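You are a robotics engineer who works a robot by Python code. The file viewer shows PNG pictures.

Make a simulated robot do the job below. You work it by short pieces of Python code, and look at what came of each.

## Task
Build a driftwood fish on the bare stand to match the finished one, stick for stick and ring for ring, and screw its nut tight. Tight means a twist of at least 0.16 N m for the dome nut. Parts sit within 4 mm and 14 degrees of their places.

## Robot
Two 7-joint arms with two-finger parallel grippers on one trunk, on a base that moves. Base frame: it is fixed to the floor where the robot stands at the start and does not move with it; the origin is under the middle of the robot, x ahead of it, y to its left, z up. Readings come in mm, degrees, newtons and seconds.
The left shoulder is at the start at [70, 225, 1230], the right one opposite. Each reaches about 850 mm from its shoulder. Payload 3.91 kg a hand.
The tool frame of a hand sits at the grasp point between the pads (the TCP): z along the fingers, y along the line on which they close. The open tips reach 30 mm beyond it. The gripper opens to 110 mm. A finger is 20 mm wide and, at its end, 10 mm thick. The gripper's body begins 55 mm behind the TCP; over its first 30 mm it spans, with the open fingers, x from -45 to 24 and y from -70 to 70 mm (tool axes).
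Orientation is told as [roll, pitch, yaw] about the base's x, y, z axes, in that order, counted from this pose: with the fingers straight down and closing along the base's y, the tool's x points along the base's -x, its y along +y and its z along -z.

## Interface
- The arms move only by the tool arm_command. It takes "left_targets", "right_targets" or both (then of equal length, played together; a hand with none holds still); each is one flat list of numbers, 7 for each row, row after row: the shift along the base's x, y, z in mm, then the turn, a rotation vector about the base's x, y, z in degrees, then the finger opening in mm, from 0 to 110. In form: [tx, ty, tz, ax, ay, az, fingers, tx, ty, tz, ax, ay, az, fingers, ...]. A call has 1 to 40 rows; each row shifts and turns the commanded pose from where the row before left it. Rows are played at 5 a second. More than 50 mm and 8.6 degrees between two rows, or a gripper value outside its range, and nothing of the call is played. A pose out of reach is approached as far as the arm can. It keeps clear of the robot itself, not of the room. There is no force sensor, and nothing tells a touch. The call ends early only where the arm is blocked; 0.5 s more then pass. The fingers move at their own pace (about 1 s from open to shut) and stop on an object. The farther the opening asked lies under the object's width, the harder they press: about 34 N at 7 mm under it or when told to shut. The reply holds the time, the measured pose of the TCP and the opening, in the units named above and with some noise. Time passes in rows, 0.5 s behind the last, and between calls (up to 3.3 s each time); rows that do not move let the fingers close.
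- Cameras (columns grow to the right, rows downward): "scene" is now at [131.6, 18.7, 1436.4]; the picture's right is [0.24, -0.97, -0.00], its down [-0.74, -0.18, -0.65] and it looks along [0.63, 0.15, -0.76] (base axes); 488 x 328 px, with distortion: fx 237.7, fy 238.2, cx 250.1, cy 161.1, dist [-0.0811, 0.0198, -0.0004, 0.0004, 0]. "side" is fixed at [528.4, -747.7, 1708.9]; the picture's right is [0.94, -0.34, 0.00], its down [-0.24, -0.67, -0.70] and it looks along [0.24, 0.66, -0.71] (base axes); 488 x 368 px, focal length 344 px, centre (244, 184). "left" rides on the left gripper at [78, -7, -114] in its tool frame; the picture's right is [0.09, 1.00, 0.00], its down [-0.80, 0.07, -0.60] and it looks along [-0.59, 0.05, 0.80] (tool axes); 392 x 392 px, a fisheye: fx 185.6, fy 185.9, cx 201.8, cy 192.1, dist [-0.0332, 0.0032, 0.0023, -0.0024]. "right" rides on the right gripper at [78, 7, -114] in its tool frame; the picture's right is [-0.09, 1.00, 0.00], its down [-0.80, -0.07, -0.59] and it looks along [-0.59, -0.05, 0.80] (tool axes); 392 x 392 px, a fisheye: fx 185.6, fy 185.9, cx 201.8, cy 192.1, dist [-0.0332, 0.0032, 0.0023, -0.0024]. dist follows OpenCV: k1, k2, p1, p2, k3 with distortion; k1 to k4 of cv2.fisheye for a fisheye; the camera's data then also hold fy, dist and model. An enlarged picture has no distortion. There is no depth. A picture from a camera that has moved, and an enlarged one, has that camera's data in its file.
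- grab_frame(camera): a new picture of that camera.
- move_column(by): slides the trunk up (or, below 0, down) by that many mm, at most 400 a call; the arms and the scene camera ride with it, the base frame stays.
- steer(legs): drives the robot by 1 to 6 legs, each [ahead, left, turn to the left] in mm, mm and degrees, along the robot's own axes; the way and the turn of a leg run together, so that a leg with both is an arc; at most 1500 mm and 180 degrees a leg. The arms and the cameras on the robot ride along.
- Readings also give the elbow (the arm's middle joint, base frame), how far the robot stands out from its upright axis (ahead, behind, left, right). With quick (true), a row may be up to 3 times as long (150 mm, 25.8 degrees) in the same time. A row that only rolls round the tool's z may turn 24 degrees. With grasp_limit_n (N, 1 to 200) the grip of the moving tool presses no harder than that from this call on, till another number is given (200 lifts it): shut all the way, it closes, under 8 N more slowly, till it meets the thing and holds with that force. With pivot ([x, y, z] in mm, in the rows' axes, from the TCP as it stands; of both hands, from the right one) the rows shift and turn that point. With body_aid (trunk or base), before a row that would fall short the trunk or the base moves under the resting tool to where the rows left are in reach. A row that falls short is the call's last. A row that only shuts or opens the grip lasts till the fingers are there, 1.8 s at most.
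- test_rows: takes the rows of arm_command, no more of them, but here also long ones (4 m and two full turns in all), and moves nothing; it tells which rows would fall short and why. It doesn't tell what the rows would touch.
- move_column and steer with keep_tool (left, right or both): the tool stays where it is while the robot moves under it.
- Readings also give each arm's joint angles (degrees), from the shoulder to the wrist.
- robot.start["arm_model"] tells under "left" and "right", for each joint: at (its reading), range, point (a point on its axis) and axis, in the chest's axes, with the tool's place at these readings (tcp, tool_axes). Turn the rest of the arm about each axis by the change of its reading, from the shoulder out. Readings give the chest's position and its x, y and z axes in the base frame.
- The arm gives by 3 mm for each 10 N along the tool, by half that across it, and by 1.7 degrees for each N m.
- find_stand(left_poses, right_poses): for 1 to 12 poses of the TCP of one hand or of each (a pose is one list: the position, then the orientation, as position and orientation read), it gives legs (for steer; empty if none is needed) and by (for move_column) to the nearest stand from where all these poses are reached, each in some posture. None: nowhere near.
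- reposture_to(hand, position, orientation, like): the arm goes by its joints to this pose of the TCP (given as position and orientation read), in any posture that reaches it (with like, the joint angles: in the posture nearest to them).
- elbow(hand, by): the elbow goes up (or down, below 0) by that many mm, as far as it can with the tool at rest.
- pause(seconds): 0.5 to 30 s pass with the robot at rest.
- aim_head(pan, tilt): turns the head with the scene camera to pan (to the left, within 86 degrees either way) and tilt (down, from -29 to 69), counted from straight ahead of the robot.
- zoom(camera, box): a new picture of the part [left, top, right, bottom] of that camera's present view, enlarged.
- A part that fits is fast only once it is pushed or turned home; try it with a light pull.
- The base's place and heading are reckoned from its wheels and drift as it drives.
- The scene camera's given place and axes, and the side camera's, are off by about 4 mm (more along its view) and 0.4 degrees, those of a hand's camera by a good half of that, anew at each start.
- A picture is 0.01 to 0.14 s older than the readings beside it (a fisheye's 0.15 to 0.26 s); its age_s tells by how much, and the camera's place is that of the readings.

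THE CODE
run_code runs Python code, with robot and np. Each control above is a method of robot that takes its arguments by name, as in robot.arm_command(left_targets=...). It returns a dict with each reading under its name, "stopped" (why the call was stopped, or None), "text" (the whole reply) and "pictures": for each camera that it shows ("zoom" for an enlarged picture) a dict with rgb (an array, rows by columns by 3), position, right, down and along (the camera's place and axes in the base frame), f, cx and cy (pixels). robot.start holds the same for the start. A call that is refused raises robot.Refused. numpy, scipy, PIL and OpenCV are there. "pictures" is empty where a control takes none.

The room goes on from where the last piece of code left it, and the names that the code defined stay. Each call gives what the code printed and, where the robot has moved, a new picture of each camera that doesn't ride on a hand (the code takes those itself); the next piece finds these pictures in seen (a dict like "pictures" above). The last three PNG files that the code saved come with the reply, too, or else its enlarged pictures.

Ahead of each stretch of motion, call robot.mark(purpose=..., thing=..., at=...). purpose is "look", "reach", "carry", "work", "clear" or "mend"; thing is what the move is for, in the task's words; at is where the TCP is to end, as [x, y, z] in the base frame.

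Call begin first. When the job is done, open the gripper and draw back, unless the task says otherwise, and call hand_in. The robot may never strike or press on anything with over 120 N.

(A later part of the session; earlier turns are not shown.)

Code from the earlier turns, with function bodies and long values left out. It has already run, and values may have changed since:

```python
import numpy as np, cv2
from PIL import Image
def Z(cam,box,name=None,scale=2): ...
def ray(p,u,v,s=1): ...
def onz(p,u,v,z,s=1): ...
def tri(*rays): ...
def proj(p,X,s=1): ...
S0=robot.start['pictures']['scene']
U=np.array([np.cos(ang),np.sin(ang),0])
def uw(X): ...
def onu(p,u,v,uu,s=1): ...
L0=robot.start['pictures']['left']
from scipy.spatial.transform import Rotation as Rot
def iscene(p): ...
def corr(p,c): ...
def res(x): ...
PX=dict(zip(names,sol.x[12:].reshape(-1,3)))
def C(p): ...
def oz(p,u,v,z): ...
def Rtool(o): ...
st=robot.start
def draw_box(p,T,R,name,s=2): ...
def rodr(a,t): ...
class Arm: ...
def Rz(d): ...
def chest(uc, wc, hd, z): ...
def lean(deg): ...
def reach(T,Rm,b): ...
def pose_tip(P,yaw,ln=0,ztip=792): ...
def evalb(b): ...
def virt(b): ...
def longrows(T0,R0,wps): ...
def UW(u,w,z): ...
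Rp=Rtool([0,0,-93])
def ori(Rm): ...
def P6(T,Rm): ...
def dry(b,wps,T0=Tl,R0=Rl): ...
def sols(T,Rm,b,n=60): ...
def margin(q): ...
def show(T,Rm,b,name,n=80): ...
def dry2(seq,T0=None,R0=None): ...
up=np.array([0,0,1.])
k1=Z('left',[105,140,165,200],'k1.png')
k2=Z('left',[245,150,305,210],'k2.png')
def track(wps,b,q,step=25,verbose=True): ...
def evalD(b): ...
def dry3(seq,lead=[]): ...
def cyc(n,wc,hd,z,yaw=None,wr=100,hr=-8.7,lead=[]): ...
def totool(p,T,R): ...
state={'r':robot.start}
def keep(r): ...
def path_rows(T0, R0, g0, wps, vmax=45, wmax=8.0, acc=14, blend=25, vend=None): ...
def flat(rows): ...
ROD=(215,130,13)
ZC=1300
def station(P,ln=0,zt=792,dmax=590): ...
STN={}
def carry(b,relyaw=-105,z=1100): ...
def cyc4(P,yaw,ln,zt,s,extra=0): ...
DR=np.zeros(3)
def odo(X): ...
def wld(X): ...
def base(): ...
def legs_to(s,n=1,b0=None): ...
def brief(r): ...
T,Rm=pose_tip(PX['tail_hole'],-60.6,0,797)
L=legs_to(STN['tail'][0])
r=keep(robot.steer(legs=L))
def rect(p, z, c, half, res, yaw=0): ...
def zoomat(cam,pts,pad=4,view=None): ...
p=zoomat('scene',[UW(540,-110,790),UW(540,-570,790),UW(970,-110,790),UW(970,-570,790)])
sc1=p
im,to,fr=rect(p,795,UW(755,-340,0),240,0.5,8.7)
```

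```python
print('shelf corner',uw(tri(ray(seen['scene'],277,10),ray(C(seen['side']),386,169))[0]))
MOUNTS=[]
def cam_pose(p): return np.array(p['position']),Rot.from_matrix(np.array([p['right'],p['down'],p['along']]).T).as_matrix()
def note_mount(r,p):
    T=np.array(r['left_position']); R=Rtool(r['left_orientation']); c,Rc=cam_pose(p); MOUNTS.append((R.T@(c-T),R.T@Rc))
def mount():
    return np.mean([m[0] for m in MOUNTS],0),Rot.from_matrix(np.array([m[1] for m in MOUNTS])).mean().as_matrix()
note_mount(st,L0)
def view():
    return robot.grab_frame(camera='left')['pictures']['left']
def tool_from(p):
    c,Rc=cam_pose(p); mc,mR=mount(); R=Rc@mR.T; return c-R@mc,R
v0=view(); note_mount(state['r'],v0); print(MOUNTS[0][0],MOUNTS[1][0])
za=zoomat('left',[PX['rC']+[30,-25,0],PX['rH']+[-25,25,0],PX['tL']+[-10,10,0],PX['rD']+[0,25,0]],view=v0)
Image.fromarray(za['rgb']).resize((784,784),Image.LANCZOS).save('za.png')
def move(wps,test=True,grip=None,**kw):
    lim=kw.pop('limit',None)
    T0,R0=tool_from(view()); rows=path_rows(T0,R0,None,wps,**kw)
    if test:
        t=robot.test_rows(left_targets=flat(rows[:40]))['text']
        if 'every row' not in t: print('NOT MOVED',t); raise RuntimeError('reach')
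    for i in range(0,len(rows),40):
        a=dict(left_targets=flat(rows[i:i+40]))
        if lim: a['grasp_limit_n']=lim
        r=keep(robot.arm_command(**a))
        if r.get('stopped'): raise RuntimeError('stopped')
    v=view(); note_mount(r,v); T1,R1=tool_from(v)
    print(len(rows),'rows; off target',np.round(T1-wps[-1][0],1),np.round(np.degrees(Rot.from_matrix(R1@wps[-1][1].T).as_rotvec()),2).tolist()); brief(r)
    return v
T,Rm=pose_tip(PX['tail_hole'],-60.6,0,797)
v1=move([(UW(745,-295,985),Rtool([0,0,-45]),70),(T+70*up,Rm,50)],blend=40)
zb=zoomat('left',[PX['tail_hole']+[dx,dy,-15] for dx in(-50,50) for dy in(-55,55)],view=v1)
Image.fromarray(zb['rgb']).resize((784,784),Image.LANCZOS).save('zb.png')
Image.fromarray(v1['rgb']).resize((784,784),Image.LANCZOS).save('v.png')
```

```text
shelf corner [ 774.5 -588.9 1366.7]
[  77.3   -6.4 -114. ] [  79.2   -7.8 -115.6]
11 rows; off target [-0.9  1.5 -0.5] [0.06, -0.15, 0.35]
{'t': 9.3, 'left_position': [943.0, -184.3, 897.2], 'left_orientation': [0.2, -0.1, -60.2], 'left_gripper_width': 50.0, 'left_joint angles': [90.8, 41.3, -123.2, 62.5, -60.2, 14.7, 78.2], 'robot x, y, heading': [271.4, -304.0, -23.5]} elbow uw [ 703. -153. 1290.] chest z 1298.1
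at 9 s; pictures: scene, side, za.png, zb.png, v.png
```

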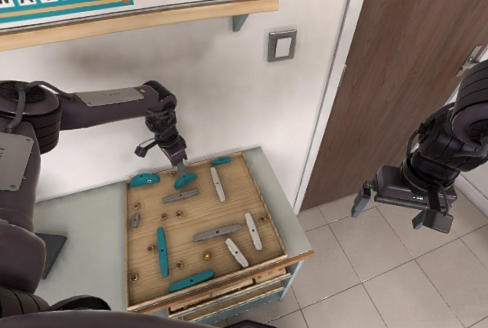

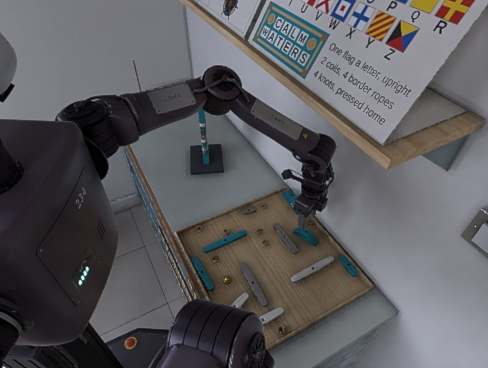

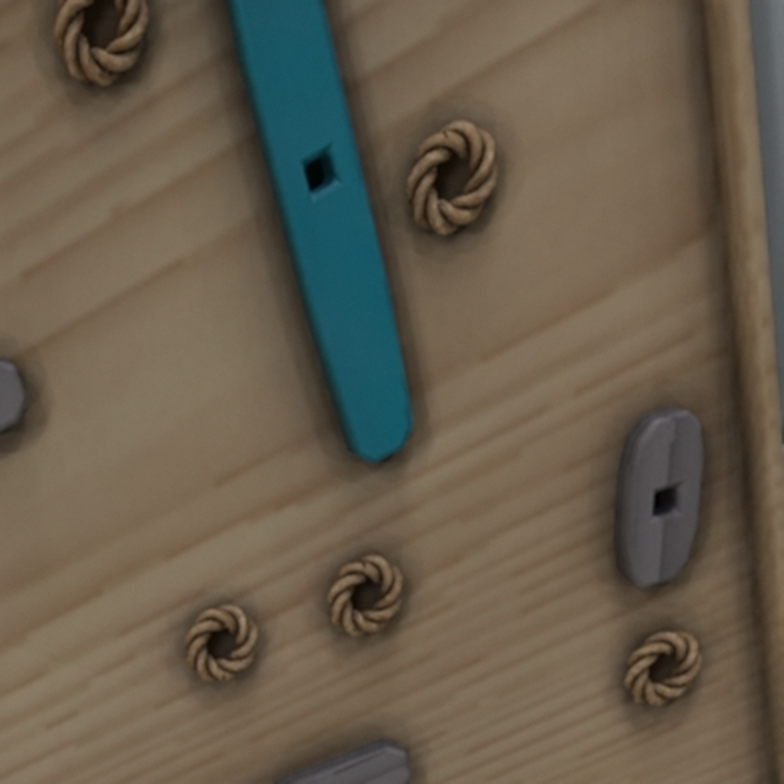

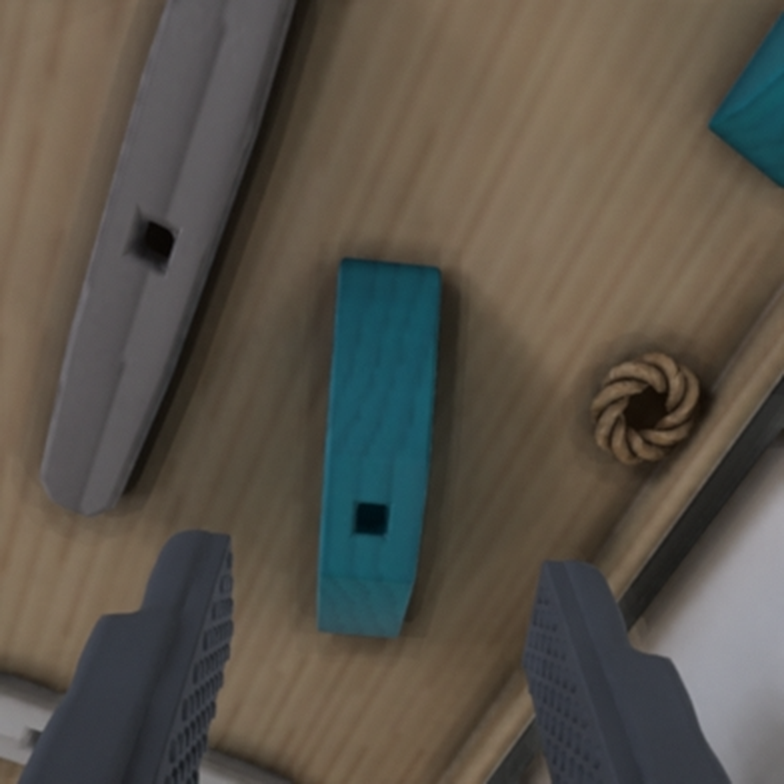

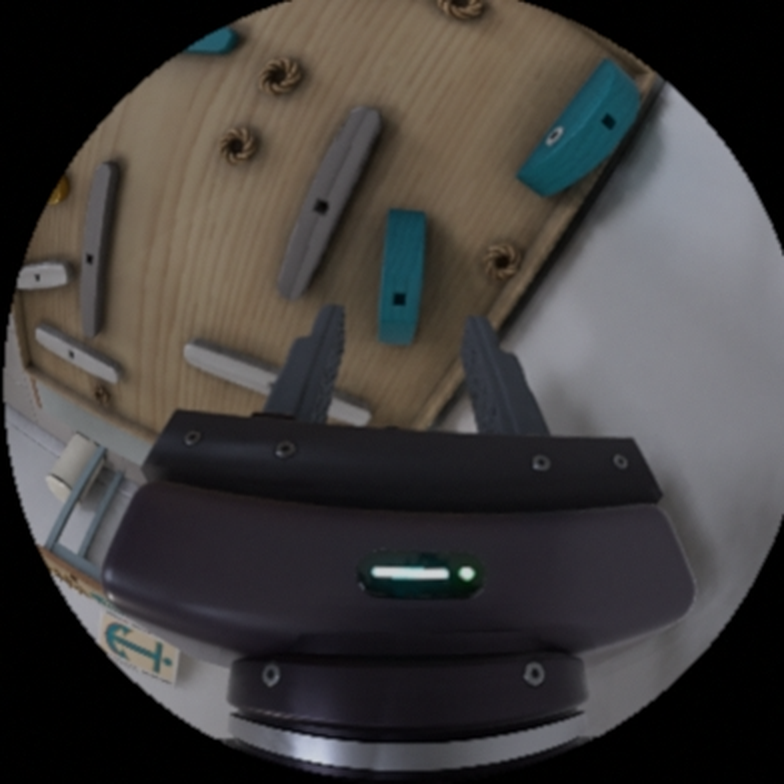

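```python
def rel(a,b):
    ca,Ra=cam_pose(a); cb,Rb=cam_pose(b); return Ra.T@(cb-ca)
print('noise check',rel(S0,L0),rel(sc1,v0))
zc=zoomat('left',[PX['rC']+[-20,-20,0],PX['rH']+[20,25,0],PX['rH']+[-20,25,0],PX['rC']+[20,-20,0]],view=v1)
Image.fromarray(zc['rgb']).resize((784,784),Image.LANCZOS).save('zc.png')
T1,R1=tool_from(v1)
zd=zoomat('left',[T1+R1@np.array([x,y,30.]) for x in(-14,14) for y in(-30,30)],pad=1,view=v1)
Image.fromarray(zd['rgb']).resize((784,784),Image.LANCZOS).save('zd.png')
print('tail hole',onz(zb,371,519,821,2),PX['tail_hole'])
A=onz(zb,341,259,790,2);B=onz(zb,441,267,790,2); print(np.linalg.norm(A-B),(A+B)/2)
```

```text
noise check [-156.   -19.8  371.6] [-155.9  -19.4  370.1]
tail hole [ 943.9 -188.3  821. ] [ 944.2 -185.7  821. ]
21.633260769316596 [ 921.9 -148.6  790. ]
at 9 s; pictures: zc.png, zd.png
```

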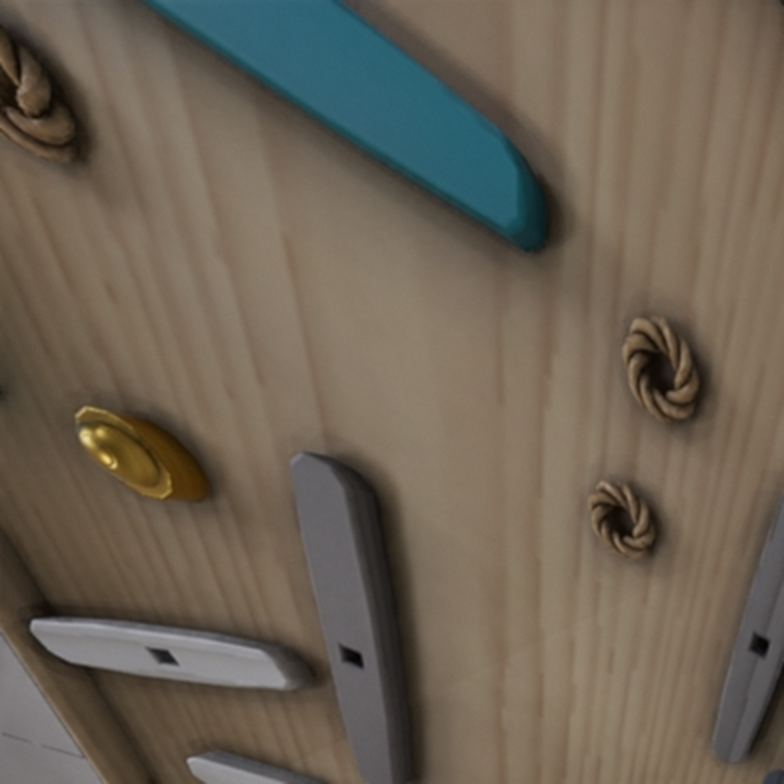

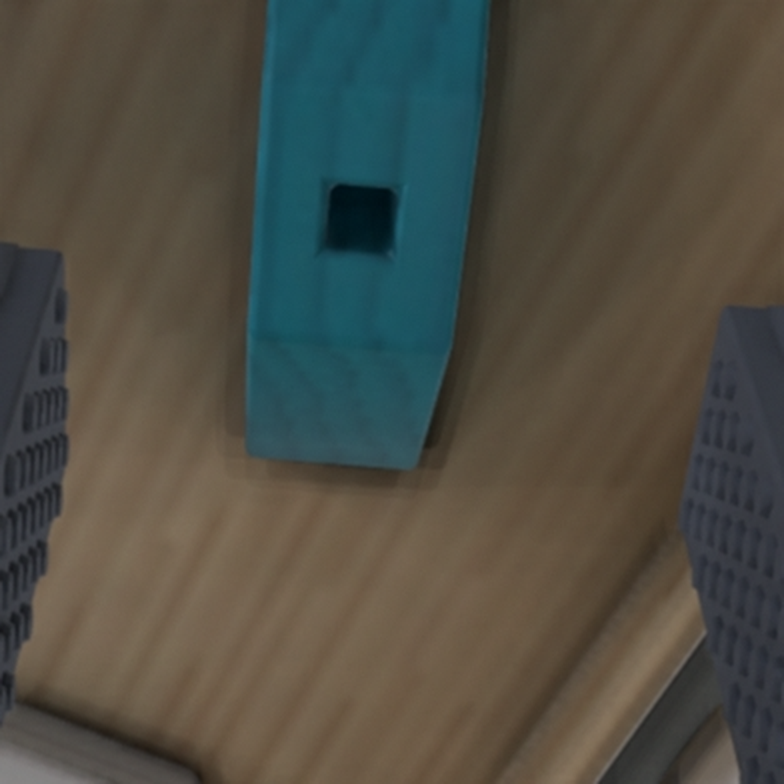

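```python
print(tri(ray(za,366,595,2),ray(zc,661,369,2)),PX['rH'])
print(tri(ray(za,222,643,2),ray(zc,622,519,2)),PX['rC'])
print('gM hole',tri(ray(zb,152,240,2),ray(zc,759,644,2)),onz(zb,152,240,801,2),PX['gM'])
print('mount',mount()[0],np.round(mount()[1].T,4).tolist())
def intool(p):
    T,R=tool_from(p); return totool(p,T,R)
for p,pts in((zd,[(63,253),(66,463),(722,308),(681,520)]),(k1,[(467,208),(497,425)]),(k2,[(250,205),(181,407)])):
    t=intool(p); print([np.round(onz(t,*q,30,2),2).tolist() for q in pts])
# tail's heading from its two top edges
t=intool(zd); zt=T1[2]-821
e=[onz(t,*q,zt,2) for q in[(260,90),(250,342),(484,99),(449,352)]]; print(e)
print('hole corners',[onz(t,*q,zt,2) for q in[(321,177),(407,182),(400,260),(317,256)]])
print('bore',[onz(t,*q,zt+1.5,2) for q in[(329,184),(396,187),(393,253),(326,251)]])
```

```text
(array([ 809.6, -115.8,  790.7]), [1.72, 1.72]) [ 810.9 -113.4  793.7]
(array([ 809.4, -165.5,  790.2]), [1.4, 1.4]) [ 811.2 -162.2  793.7]
gM hole (array([ 898.3, -119.9, 1010.9]), [0.0, 0.0]) [ 878.6 -171.2  801. ] [ 878.8 -169.3  801.8]
mount [  78.1   -6.9 -114.5] [[0.0864, 0.9963, 0.0001], [-0.801, 0.0695, -0.5946], [-0.5924, 0.0513, 0.804]]
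[[10.9, -26.11, 30.0], [-8.35, -26.03, 30.0], [10.71, 26.89, 30.0], [-9.47, 27.18, 30.0]]
[[10.86, -56.87, 30.0], [-8.61, -56.85, 30.0]]
[[10.92, 57.74, 30.0], [-8.9, 57.65, 30.0]]
[array([  8.8, -12.6,  75.5]), array([-18.8, -12.2,  75.5]), array([ 9.8,  9.6, 75.5]), array([-18.2,   9.2,  75.5])]
hole corners [array([ 0.3, -5.9, 75.5]), array([ 0.6,  2.8, 75.5]), array([-8. ,  2.9, 75.5]), array([-8.3, -5.8, 75.5])]
bore [array([-1. , -5.1, 77. ]), array([-0.7,  1.8, 77. ]), array([-8. ,  2.2, 77. ]), array([-8.3, -4.8, 77. ])]
at 9 s; pictures: none, as the robot has not moved
```

```python
print(v1['position'],v1['along'].tolist())
for i in range(2):
    r=keep(robot.pause(seconds=0.5)); v=view(); note_mount(r,v); print(r['t'],v['position'],v['along'].tolist(),r['left_position'],r['left_orientation'],r['left_gripper_width'])
```

```text
[ 898.3 -119.9 1010.9] [0.3406, -0.488, -0.8037]
9.8 [ 898.6 -120.  1011.1] [0.3407, -0.4881, -0.8036] [943.3, -184.4, 897.4] [0.2, -0.1, -60.2] 50.0
10.3 [ 898.5 -120.  1011.1] [0.3407, -0.4881, -0.8036] [943.2, -184.4, 897.4] [0.2, -0.1, -60.2] 50.0
at 10 s; pictures: scene, side
```

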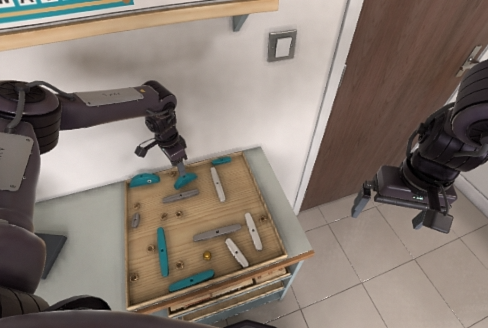

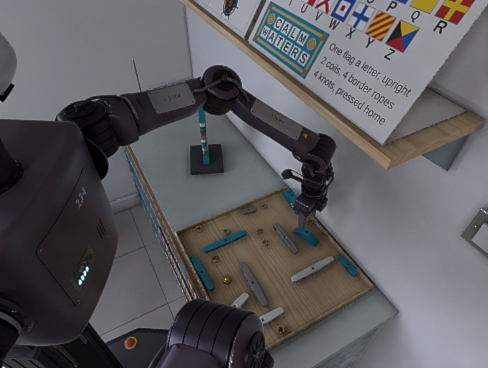

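```python
DC=np.array([-2.7,-0.3,3.1]); MC=np.array([78.,-7,-114.2]); MR=mount()[1]
def mount(): return MC,Rot.from_matrix(np.array([m[1] for m in MOUNTS])).mean().as_matrix()
def H(p):
    q=dict(p); T,R=tool_from(p); q['position']=np.array(p['position'])+R@DC; return q
def intool(p):
    T,R=tool_from(p); return totool(H(p),T,R)
print(tri(ray(H(za),366,595,2),ray(H(zc),661,369,2)),tri(ray(H(za),222,643,2),ray(H(zc),622,519,2)))
t=intool(zd); print([np.round(onz(t,*q,30,2),2).tolist() for q in [(63,253),(66,463),(722,308),(681,520)]])
P=onz(H(zd),361,219,816,2); print(P)
T,Rm=pose_tip(P,-60.4,0,793)
v2=move([(T,Rm,50,25)])
ze=zoomat('left',[P+[dx,dy,-22] for dx in(-50,50) for dy in(-55,55)],view=v2)
Image.fromarray(ze['rgb']).resize((784,784),Image.LANCZOS).save('ze.png')
```

```text
(array([ 811.4, -118. ,  789.7]), [1.37, 1.37]) (array([ 811.3, -167.4,  789.2]), [1.16, 1.16])
[[9.73, -26.17, 30.0], [-9.08, -26.1, 30.0], [9.54, 25.59, 30.0], [-10.17, 25.86, 30.0]]
[ 945.7 -191.4  816. ]
5 rows; off target [-0.9  0.7  1. ] [-0.08, 0.2, -0.24]
{'t': 11.8, 'left_position': [944.5, -191.7, 821.6], 'left_orientation': [-0.2, 0.1, -60.7], 'left_gripper_width': 50.0, 'left_joint angles': [79.1, 33.4, -122.4, 48.2, -53.8, 17.0, 75.8], 'robot x, y, heading': [271.4, -304.0, -23.5]} elbow uw [ 696. -191. 1244.] chest z 1301.0
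at 12 s; pictures: scene, side, ze.png
```

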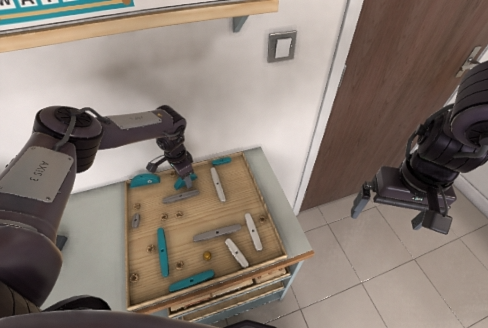

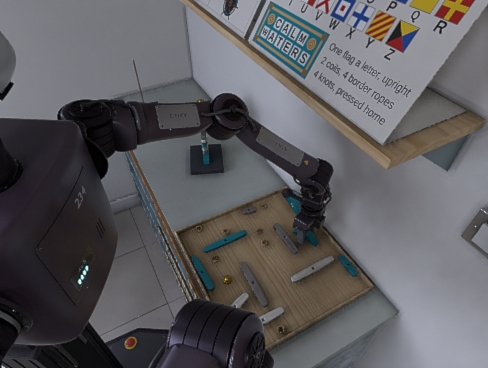

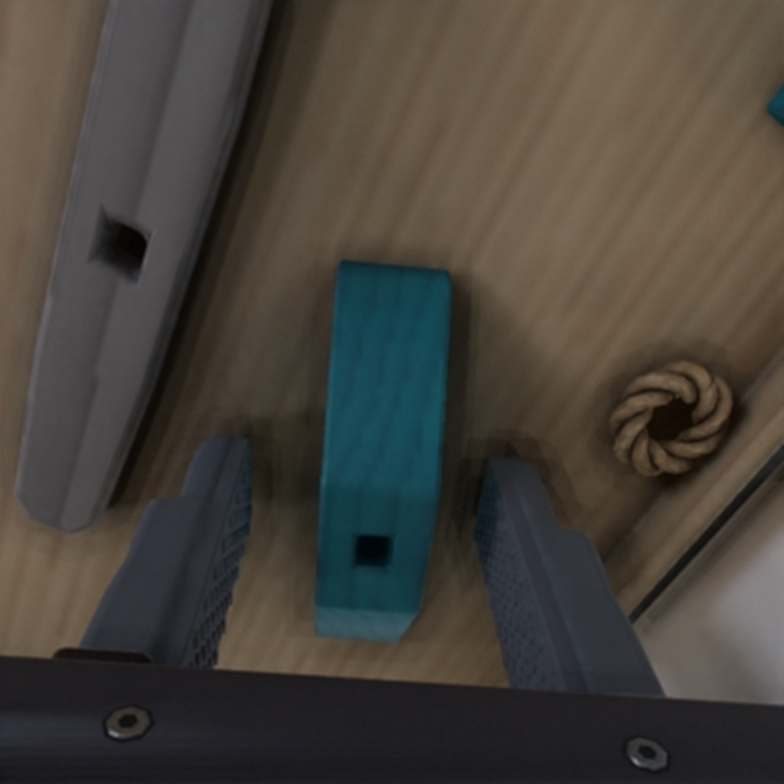

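```python
for n,a,b in[('gM',(152,240),(122,243)),('rB',(646,408),(672,419)),('tail c1',(341,259),(339,262)),('tail c2',(441,267),(451,271)),('head c',(710,125),(768,107)),('hole',(371,519),(373,551))]:
    print(n,tri(ray(H(zb),*a,2),ray(H(ze),*b,2)))
# floor plane by matching the wood grain
def floor_fit(pa,pb,c,half,zs):
    out=[]
    for z in zs:
        A=rect(pa,z,c,half,0.25)[0].astype(np.float32).mean(2); B=rect(pb,z,c,half,0.25)[0].astype(np.float32).mean(2)
        A=cv2.GaussianBlur(A,(0,0),1.5)-cv2.GaussianBlur(A,(0,0),10); B=cv2.GaussianBlur(B,(0,0),1.5)-cv2.GaussianBlur(B,(0,0),10)
        out.append(round(float((A*B).sum()/np.sqrt((A*A).sum()*(B*B).sum())),2))
    return dict(zip(zs,out))
c=onz(H(ze),600,170,786,2); print(floor_fit(H(zb),H(ze),c,17,range(778,795)))
print(tool_from(v2)[0],tool_from(v1)[0])
def grip(wd,limit=None,n=1):
    a=dict(left_targets=[0,0,0,0,0,0,wd]*n)
    if limit: a['grasp_limit_n']=limit
    r=keep(robot.arm_command(**a)); v=view(); note_mount(r,v); print('grip',r['left_gripper_width'],'t',r['t'],tool_from(v)[0]); return v
v3=grip(0,20)
T3,R3=tool_from(v3)
zf=zoomat('left',[T3+R3@np.array([x,y,z]) for x in(-14,20) for y in(-20,20) for z in(5,30)],pad=1,view=v3)
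Image.fromarray(zf['rgb']).resize((784,784),Image.LANCZOS).save('zf.png')
```

```text
gM (array([ 879.2, -174.9,  793. ]), [0.01, 0.01])
rB (array([ 985.8, -141. ,  797.5]), [0.21, 0.21])
tail c1 (array([ 913.8, -156.1,  789.4]), [0.33, 0.33])
tail c2 (array([ 930.3, -144. ,  800.5]), [0.17, 0.17])
head c (array([959.3, -95.3, 793.2]), [0.03, 0.03])
hole (array([ 944.5, -189.3,  821.4]), [0.34, 0.34])
{778: -0.15, 779: -0.08, 780: -0.0, 781: 0.08, 782: 0.17, 783: 0.25, 784: 0.34, 785: 0.42, 786: 0.5, 787: 0.58, 788: 0.65, 789: 0.72, 790: 0.79, 791: 0.85, 792: 0.89, 793: 0.92, 794: 0.94}
[ 944.7 -190.6  824. ] [ 943.4 -184.   896.8]
grip 21.7 t 13.3 [ 945.8 -190.7  822.3]
at 13 s; pictures: scene, side, zf.png
```

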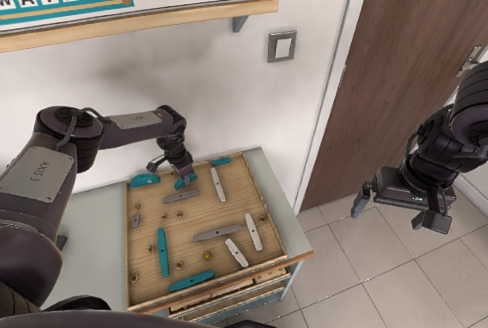

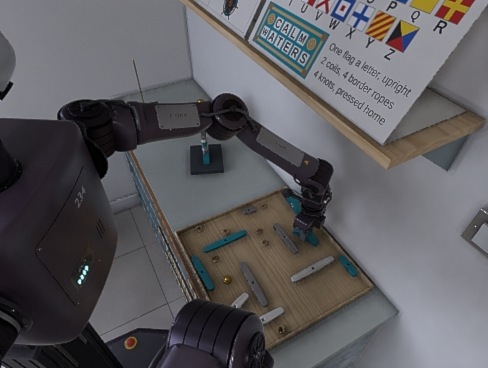

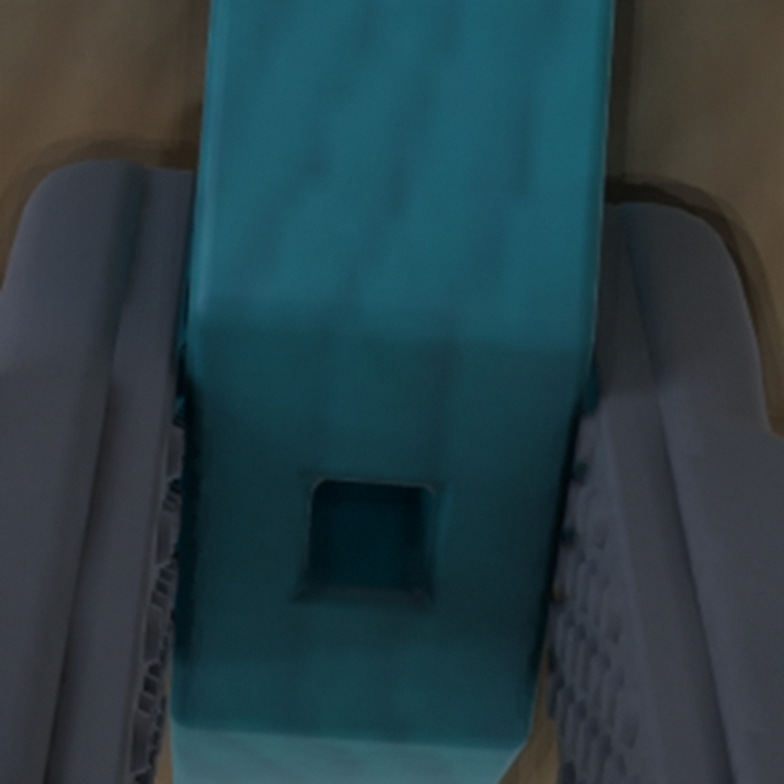

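```python
def depth_by_width(p,a,b,wd):
    t=intool(p); A=onz(t,*a,0,2);B=onz(t,*b,0,2); s=wd/abs(A[1]-B[1]); z=t['position'][2]*(1-s); return z,onz(t,(a[0]+b[0])/2,(a[1]+b[1])/2,z,2)
print('top face',depth_by_width(zf,(186,335),(591,355),22),depth_by_width(zf,(171,720),(530,742),22))
z,_=depth_by_width(ze,(338,263),(452,272),22); print('foot edge ze',z,_,tool_from(ze)[0][2]-z)
z,_=depth_by_width(zb,(340,260),(442,268),22); print('foot edge zb',z,_,tool_from(zb)[0][2]-z)
z,_=depth_by_width(zd,(250,342),(449,352),22); print('top zd',z,_,tool_from(zd)[0][2]-z)
t=intool(zf); print('tips',onz(t,193,170,30,2),onz(t,603,203,30,2))
for z in(0,2,4,6): print(z,[np.round(onz(t,*q,z,2),1).tolist() for q in[(303,473),(445,482),(434,606),(293,600)]])
print(floor_fit(H(zb),H(ze),c,17,range(792,804)))
for p in(za,zb,ze):
    pass
for p,a,b in((zb,(592,408),(700,408)),(ze,(611,419),(733,419))):
    print('ring dia at 790',np.linalg.norm(onz(H(p),*a,790,2)-onz(H(p),*b,790,2)))
```

```text
top face (np.float64(5.300372617213137), array([12.1, -0.4,  5.3])) (np.float64(6.022636895798743), array([-15. ,  -0.2,   6. ]))
foot edge ze 35.41401410305525 [45.1  1.2 35.4] 788.6242817770287
foot edge zb 109.12116565155328 [ 38.7  -1.8 109.1] 787.6501486361444
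top zd 83.90591113170774 [-23.8  -1.9  83.9] 812.86540315599
tips [ 10.  -12.3  30. ] [10.  13.7 30. ]
0 [[6.9, -4.5, 0.0], [7.0, 3.1, 0.0], [-1.2, 3.4, 0.0], [-1.4, -4.5, 0.0]]
2 [[5.6, -4.5, 2.0], [5.7, 3.3, 2.0], [-2.5, 3.6, 2.0], [-2.8, -4.4, 2.0]]
4 [[4.4, -4.4, 4.0], [4.5, 3.5, 4.0], [-3.9, 3.8, 4.0], [-4.2, -4.4, 4.0]]
6 [[3.2, -4.4, 6.0], [3.3, 3.7, 6.0], [-5.3, 3.9, 6.0], [-5.6, -4.3, 6.0]]
{792: 0.89, 793: 0.92, 794: 0.94, 795: 0.93, 796: 0.91, 797: 0.86, 798: 0.79, 799: 0.71, 800: 0.62, 801: 0.52, 802: 0.42, 803: 0.33}
ring dia at 790 25.113984618915254
ring dia at 790 26.23172539116996
at 13 s; pictures: none, as the robot has not moved
```

```python
TIP=PX['tip']-[0,0,3]; PYAW=-92.9; FLOOR=787.5
def carry_now(relyaw=-114.6,z=1100,ln=None):
    b=base(); R=Rz(b[2]); return np.r_[b[:2],0]+R@np.array([370,225,z]),R@Rtool([0,0,relyaw])
def drive(s,n=None):
    b0=base(); tgt=np.r_[odo(UW(s[0],s[1],0))[:2],s[2]+8.7+DR[2]]
    if n is None:
        sag=np.linalg.norm((tgt-b0)[:2])/2*np.tan(np.radians(abs(tgt[2]-b0[2]))/4); n=1 if sag<=26 else 2
    L=legs_to(s,n); r=keep(robot.steer(legs=L)); print('legs',L,'landed',base(),'wanted',tgt,'t',r['t'])
    if r.get('stopped'): raise RuntimeError('bump')
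def mark(p,thing,X): robot.mark(purpose=p,thing=thing,at=[round(float(x)) for x in X])
def save(p,name,s=2): Image.fromarray(p['rgb']).resize((p['rgb'].shape[1]*s,p['rgb'].shape[0]*s),Image.LANCZOS).save(name)
mark('carry','tail',TIP+[0,0,-40])
Tc,Rc=carry_now()
v=move([(T3+45*up,R3,0,30),(UW(735,-290,975),Rtool([0,0,-105]),0),(Tc,Rc,0)],blend=35)
drive(ROD)
Rp=Rtool([0,0,PYAW+DR[2]])
Tpre=odo(TIP)+62*up-30*Rp[:,1]
Tc,Rc=tool_from(view())
v4=move([(Tc*0.5+Tpre*0.5+12*up,Rp,0),(Tpre,Rp,0)])
T4,R4=tool_from(v4)
zg=zoomat('left',[T4+R4@np.array([x,y,z]) for x in(-12,12) for y in(-14,42) for z in(5,62)],pad=1,view=v4); save(zg,'zg.png')
zh=zoomat('side',[PX['tip']+[dx,0,dz] for dx in(-70,50) for dz in(-40,90)],pad=1); save(zh,'zh.png')
save(v4,'v.png')
```

```text
14 rows; off target [-0.1 -2.3  1. ] [0.06, -0.03, 0.01]
{'t': 16.7, 'left_position': [698.7, -247.2, 1100.8], 'left_orientation': [0.1, 0.1, -138.0], 'left_gripper_width': 21.7, 'left_joint angles': [133.3, 54.6, -124.4, 130.8, -76.3, 19.2, 46.4], 'robot x, y, heading': [271.4, -304.0, -23.5]} elbow uw [ 649.  -63. 1419.] chest z 1298.2
legs [[-88.1, 220.4, 22.6], [3.4, 237.3, 22.6]] landed [193.2 166.1  21.2] wanted [192.9 161.   21.7] t 20.4
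8 rows; off target [0.4 1.  1. ] [-0.03, -0.02, -0.28]
{'t': 22.4, 'left_position': [533.5, 703.6, 1124.3], 'left_orientation': [0.0, -0.1, -93.2], 'left_gripper_width': 21.7, 'left_joint angles': [131.0, 52.5, -133.9, 88.2, -81.3, 23.7, 4.0], 'robot x, y, heading': [193.2, 166.0, 21.2]} elbow uw [ 339.  624. 1415.] chest z 1298.7
at 22 s; pictures: scene, side, zg.png, zh.png, v.png
```

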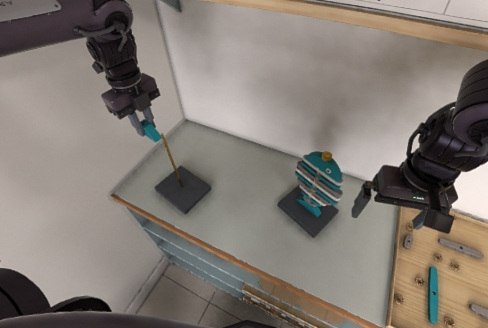

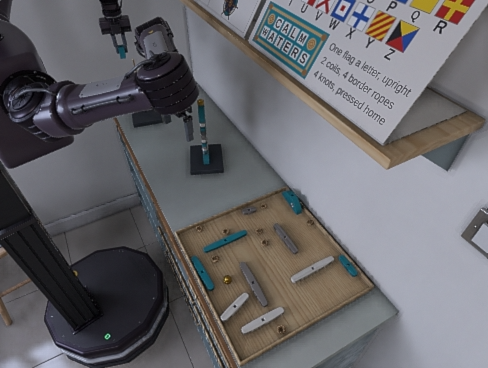

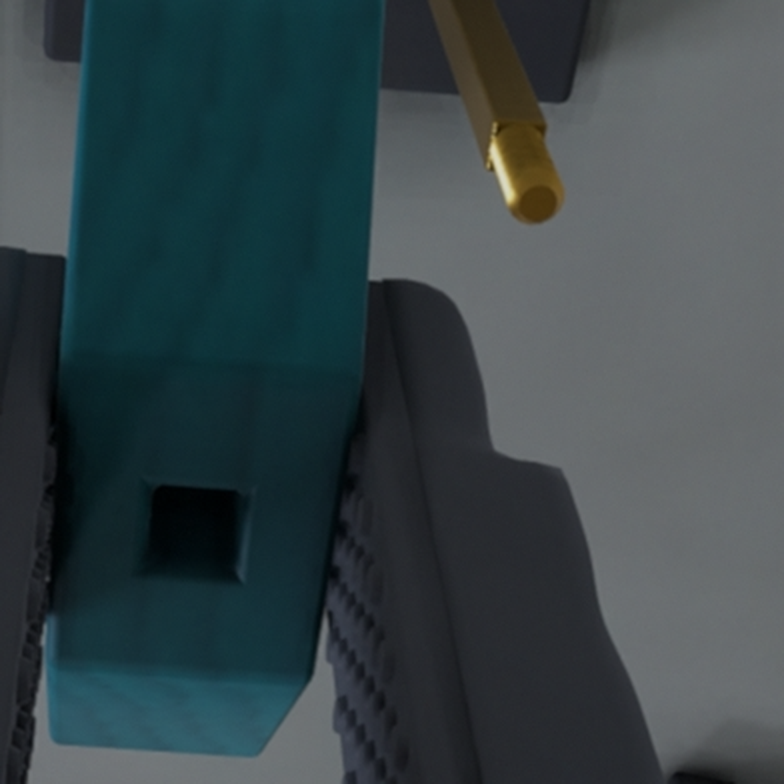

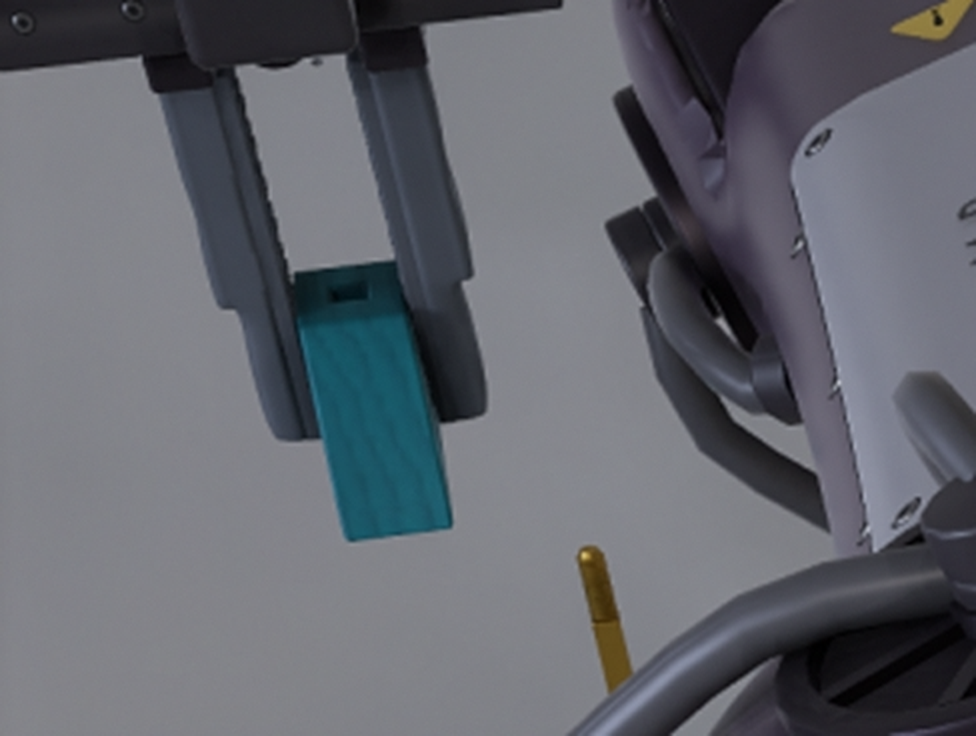

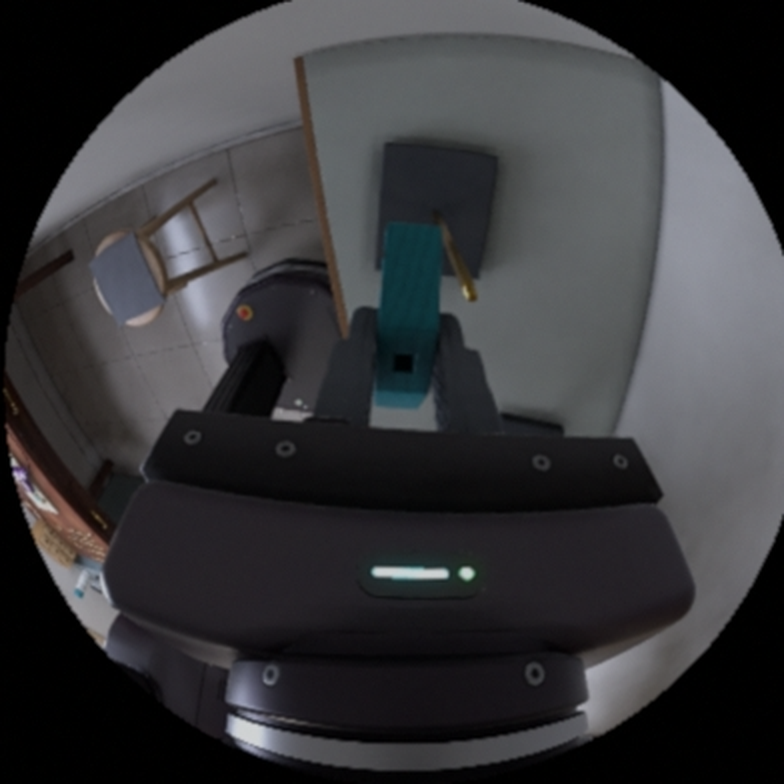

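```python
t=intool(zg)
hole=onz(t,196,531,5.5,2); print('hole',hole)
def shifted(p,uv,X,s=2):
    o,d=ray(p,*uv,s); e=(X-o)-((X-o)@d)*d; q=dict(p); q['position']=np.array(p['position'])+e; return q,e
q,e=shifted(C(zh),(348,292),T4+R4@hole); print('side shift',e)
X,rs=tri(ray(q,589,549,2),ray(H(zg),538,203,2)); print('tip',X,rs,'tool',R4.T@(X-T4),'world tip',PX['tip'])
for z in(1058,1061,1064): print(z,onz(H(zg),538,203,z,2))
print('plate',[onz(H(v4),*a,802,2) for a in[(386,143),(497,156),(478,277),(375,268)]])
A=onz(H(zg),46,57,802,2);B=onz(H(zg),570,101,802,2); d=B-A; print('plate edge',np.linalg.norm(d),np.degrees(np.arctan2(d[1],d[0])))
print('rod side',np.linalg.norm(onz(H(zg),493,122,1046,2)-onz(H(zg),547,126,1046,2)))
zi=zoomat('scene',[odo(TIP)+[dx,dy,dz] for dx in(-45,20) for dy in(-45,45) for dz in(-20,80)],pad=1); save(zi,'zi.png')
```

```text
hole [-0.8 -0.2  5.5]
side shift [ 5.4 -2.1 -5.1]
tip [ 569.1  704.5 1057. ] [0.25, 0.25] tool [ 2.8 35.3 67.2] world tip [ 563.3  701.1 1064.2]
1058 [ 569.1  704.9 1058. ]
1061 [ 568.5  706.2 1061. ]
1064 [ 567.8  707.4 1064. ]
plate [array([510.9, 787.9, 802. ]), array([635.9, 781.9, 802. ]), array([627.8, 627.3, 802. ]), array([500.2, 633.4, 802. ])]
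plate edge 128.35243317268083 -3.0826080576412602
rod side 5.889420046098513
at 22 s; pictures: zi.png
```

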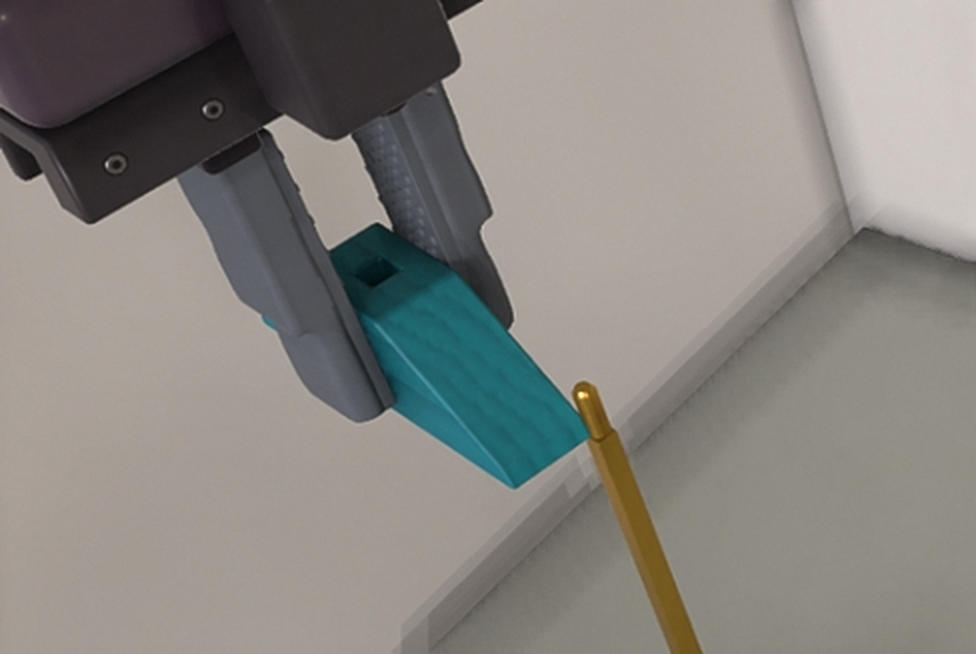

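```python
q2,e=shifted(zi,(377,271),T4+R4@hole); X2,rs=tri(ray(q2,583,385,2),ray(H(zg),538,203,2)); print('by scene',R4.T@(X2-T4),rs)
X3,rs=tri(ray(q2,583,385,2),ray(H(zg),538,203,2),ray(q,589,549,2)); tip_t=R4.T@(X3-T4); print('all',tip_t,rs,X3)
def rel_move(wps,**kw):
    # wps given against the pose T0,R0 from which they were measured
    return move(wps,**kw)
Rp=Rtool([0,0,-93.0])
Tabove=X3-Rp@np.array([hole[0],hole[1],42.])
v5=move([(Tabove+[-8,0,10],Rp,0,20),(Tabove,Rp,0,20)],blend=8)
zh=zoomat('side',[PX['tip']+[dx,0,dz] for dx in(-40,40) for dz in(-30,70)],pad=1); save(zh,'zh.png')
zi=zoomat('scene',[X3+[dx,dy,dz] for dx in(-25,25) for dy in(-35,35) for dz in(-30,55)],pad=1); save(zi,'zi.png')
```

```text
by scene [ 2.4 36.  68. ] [0.28, 0.28]
all [ 2.4 35.6 67.4] [0.67, 0.31, 0.62] [ 569.4  704.  1056.8]
4 rows; off target [ 0.2 -3.  -0.2] [0.22, -0.17, 0.19]
{'t': 23.6, 'left_position': [568.0, 702.8, 1097.8], 'left_orientation': [0.2, 0.2, -93.0], 'left_gripper_width': 21.7, 'left_joint angles': [124.7, 46.3, -134.2, 81.8, -75.7, 25.0, 5.7], 'robot x, y, heading': [193.2, 166.0, 21.2]} elbow uw [ 377.  613. 1411.] chest z 1299.4
at 24 s; pictures: scene, side, zh.png, zi.png
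```

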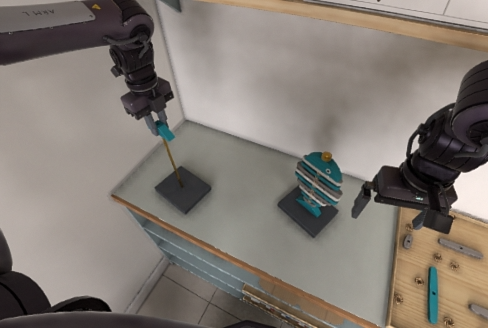

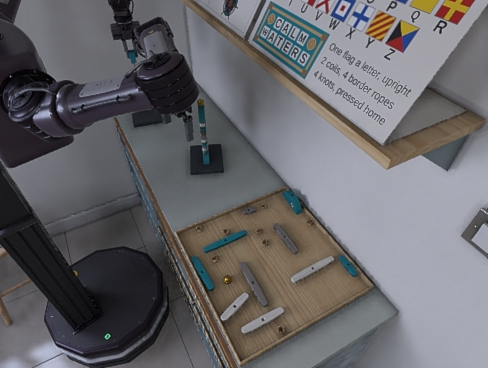

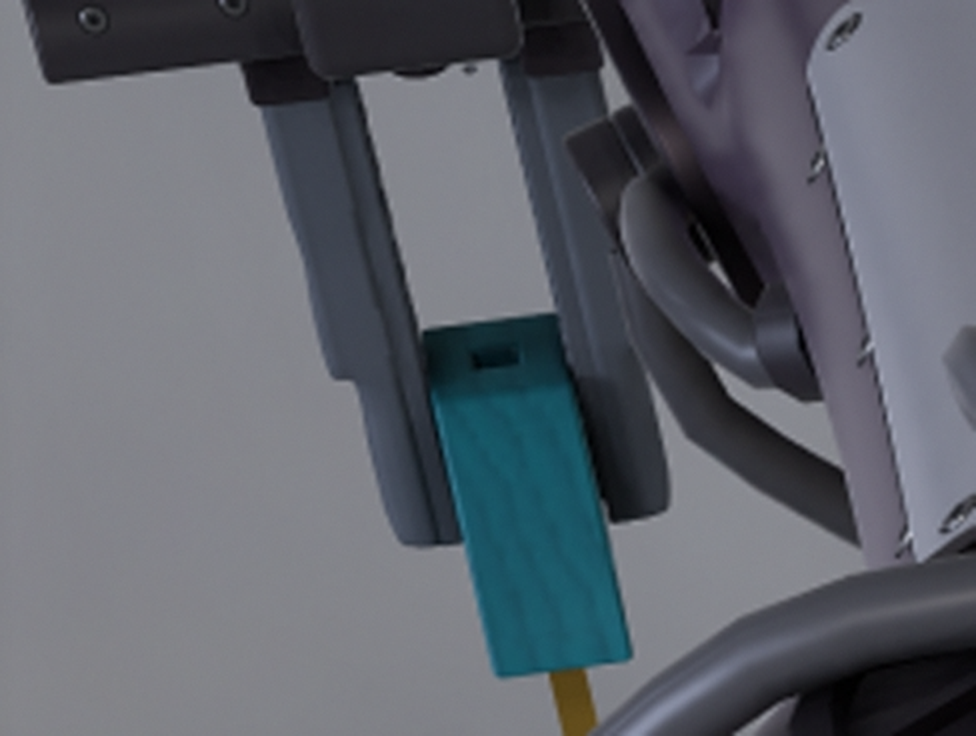

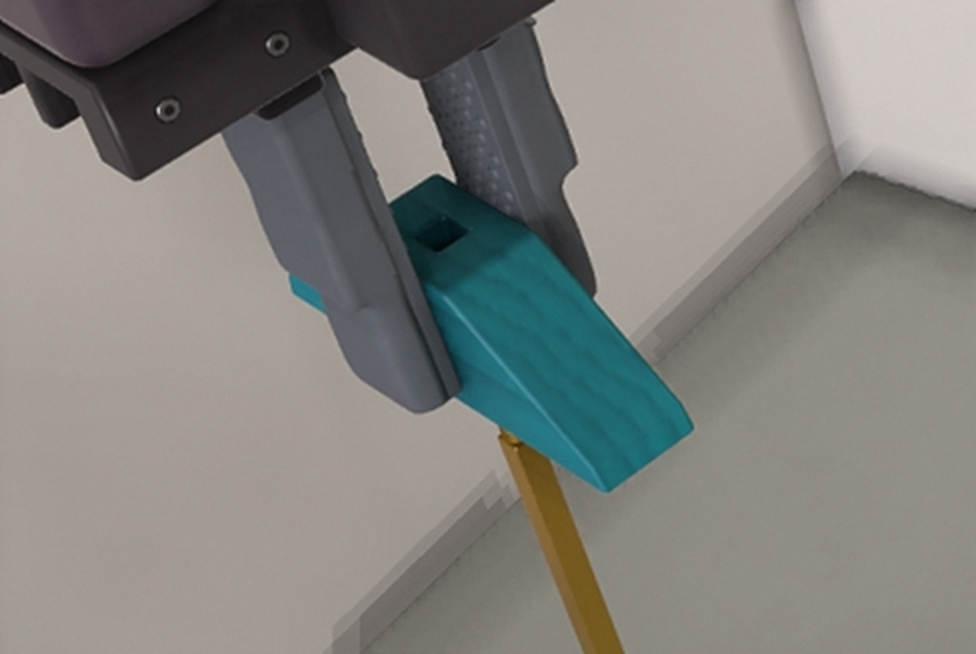

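```python
qs=dict(zh); qs=C(zh); qs['position']=q['position']
qc=dict(zi); qc['position']=q2['position']
for k in('right','down','along'): qc[k]=q2[k]
print('scene pose change',np.array(zi['position'])-(q2['position']-e))
Xh,rs=tri(ray(qs,496,356,2),ray(qc,441,233,2))
Xt,rt=tri(ray(q,589,549,2),ray(q2,583,385,2))
print('hole now',Xh,rs,'tip',Xt,rt,'diff',Xh-Xt)
print('hole before',T4+R4@hole,'commanded',Tabove+Rp@hole)
print('shoulder now in scene',proj(qc,Xt-[0,0,15.5],2))
```

```text
scene pose change [ 0.  -0.1  1.1]
hole now [ 568.8  701.5 1093.1] [0.52, 0.52] tip [ 568.9  701.8 1058.2] [0.09, 0.09] diff [-0.1 -0.4 34.9]
hole before [ 533.5  702.9 1118.6] commanded [ 569.4  704.  1093.3]
shoulder now in scene [517.3 428.5]
at 24 s; pictures: none, as the robot has not moved
```

```python
T5,R5=tool_from(v5)
v6=move([(T5+[0,1,-3],R5,0,8),(T5+[0,1,-42],R5,0,10)],blend=2)
T6,R6=tool_from(v6)
zf=zoomat('left',[T6+R6@np.array([x,y,z]) for x in(-14,20) for y in(-20,20) for z in(-10,30)],pad=1,view=v6); save(zf,'zf.png')
zh=zoomat('side',[PX['tip']+[dx,0,dz] for dx in(-40,40) for dz in(-40,60)],pad=1); save(zh,'zh.png',1)
```

```text
5 rows; off target [-2.  -0.1  0.4] [-0.22, 0.18, -0.12]
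{'t': 24.8, 'left_position': [567.6, 701.8, 1056.0], 'left_orientation': [0.1, 0.1, -93.0], 'left_gripper_width': 21.7, 'left_joint angles': [119.5, 47.2, -133.9, 82.0, -71.3, 22.1, 6.9], 'robot x, y, heading': [193.2, 166.0, 21.2]} elbow uw [ 382.  617. 1393.] chest z 1298.3
at 25 s; pictures: scene, side, zf.png, zh.png
```

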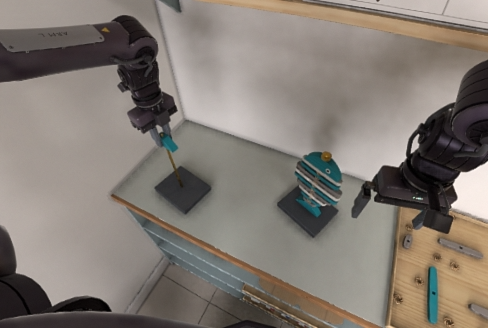

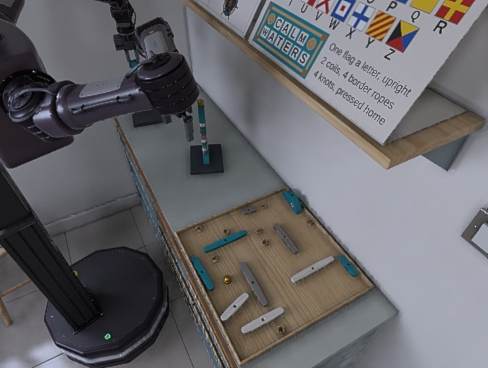

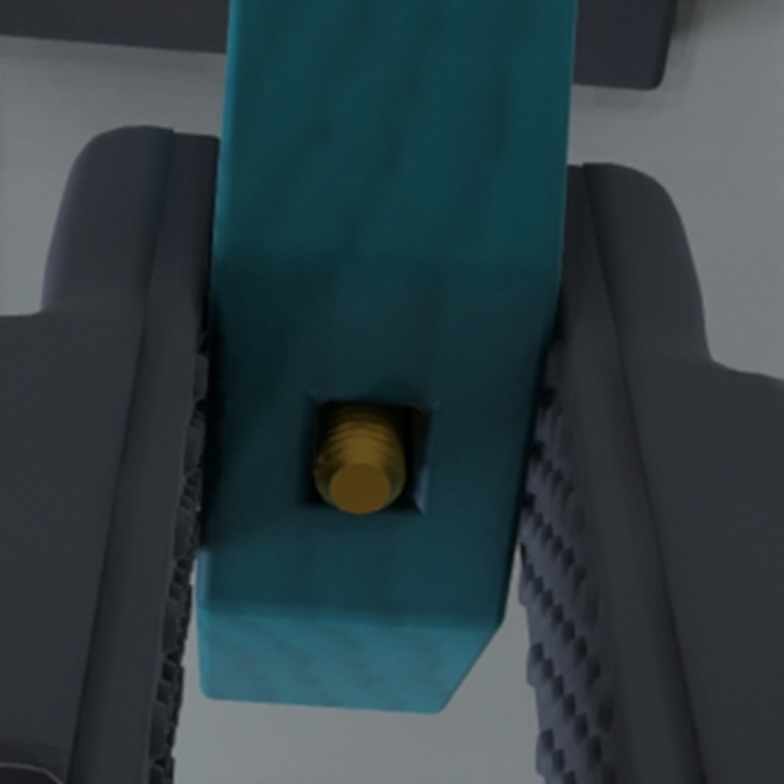

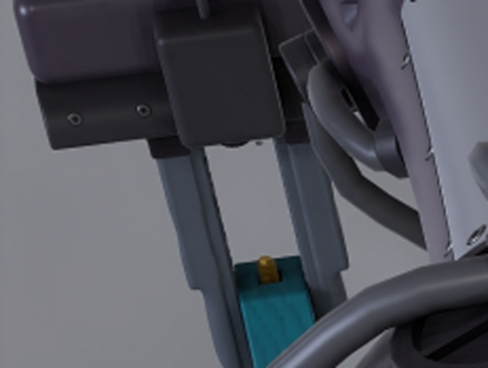

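```python
t=intool(zf); o,d=ray(t,359,488,2); X=o+d*(-0.8-o[0])/d[0]; print('tip in tool',X,'-> z',T6[2]-X[2])
v7=move([(T6+[0,0,-42],R6,0,14)])
mark('clear','tail',TIP+[0,0,55])
T7,R7=tool_from(v7)
v8=grip(40)
v9=move([(T7+[0,0,97],R7,40,35)])
zj=zoomat('scene',[odo(PX['foot'])+[dx,dy,dz] for dx in(-70,70) for dy in(-85,85) for dz in(-20,60)],pad=1); save(zj,'zj.png')
zk=zoomat('left',[odo(PX['foot'])+[dx,dy,0] for dx in(-70,70) for dy in(-85,85)]+[X3],pad=6,view=v9); save(zk,'zk.png')
```

```text
tip in tool [-0.8 -0.8  1.2] -> z 1055.7954880596376
4 rows; off target [ 0.2 -0.6  0.1] [0.01, 0.06, -0.04]
{'t': 26.0, 'left_position': [569.0, 702.3, 1013.4], 'left_orientation': [0.0, 0.0, -93.0], 'left_gripper_width': 21.7, 'left_joint angles': [112.2, 48.0, -130.1, 80.4, -69.3, 18.1, 6.5], 'robot x, y, heading': [193.2, 166.0, 21.2]} elbow uw [ 385.  618. 1366.] chest z 1296.6
grip 39.7 t 27.0 [ 570.   705.2 1015.8]
5 rows; off target [-0.5 -1.2  0.6] [-0.03, -0.04, -0.03]
{'t': 28.3, 'left_position': [567.6, 701.7, 1111.1], 'left_orientation': [0.0, 0.0, -93.1], 'left_gripper_width': 39.7, 'left_joint angles': [122.5, 48.0, -127.1, 80.3, -81.8, 22.6, 3.0], 'robot x, y, heading': [193.2, 166.0, 21.2]} elbow uw [ 374.  614. 1401.] chest z 1297.9
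at 28 s; pictures: scene, side, zj.png, zk.png
```

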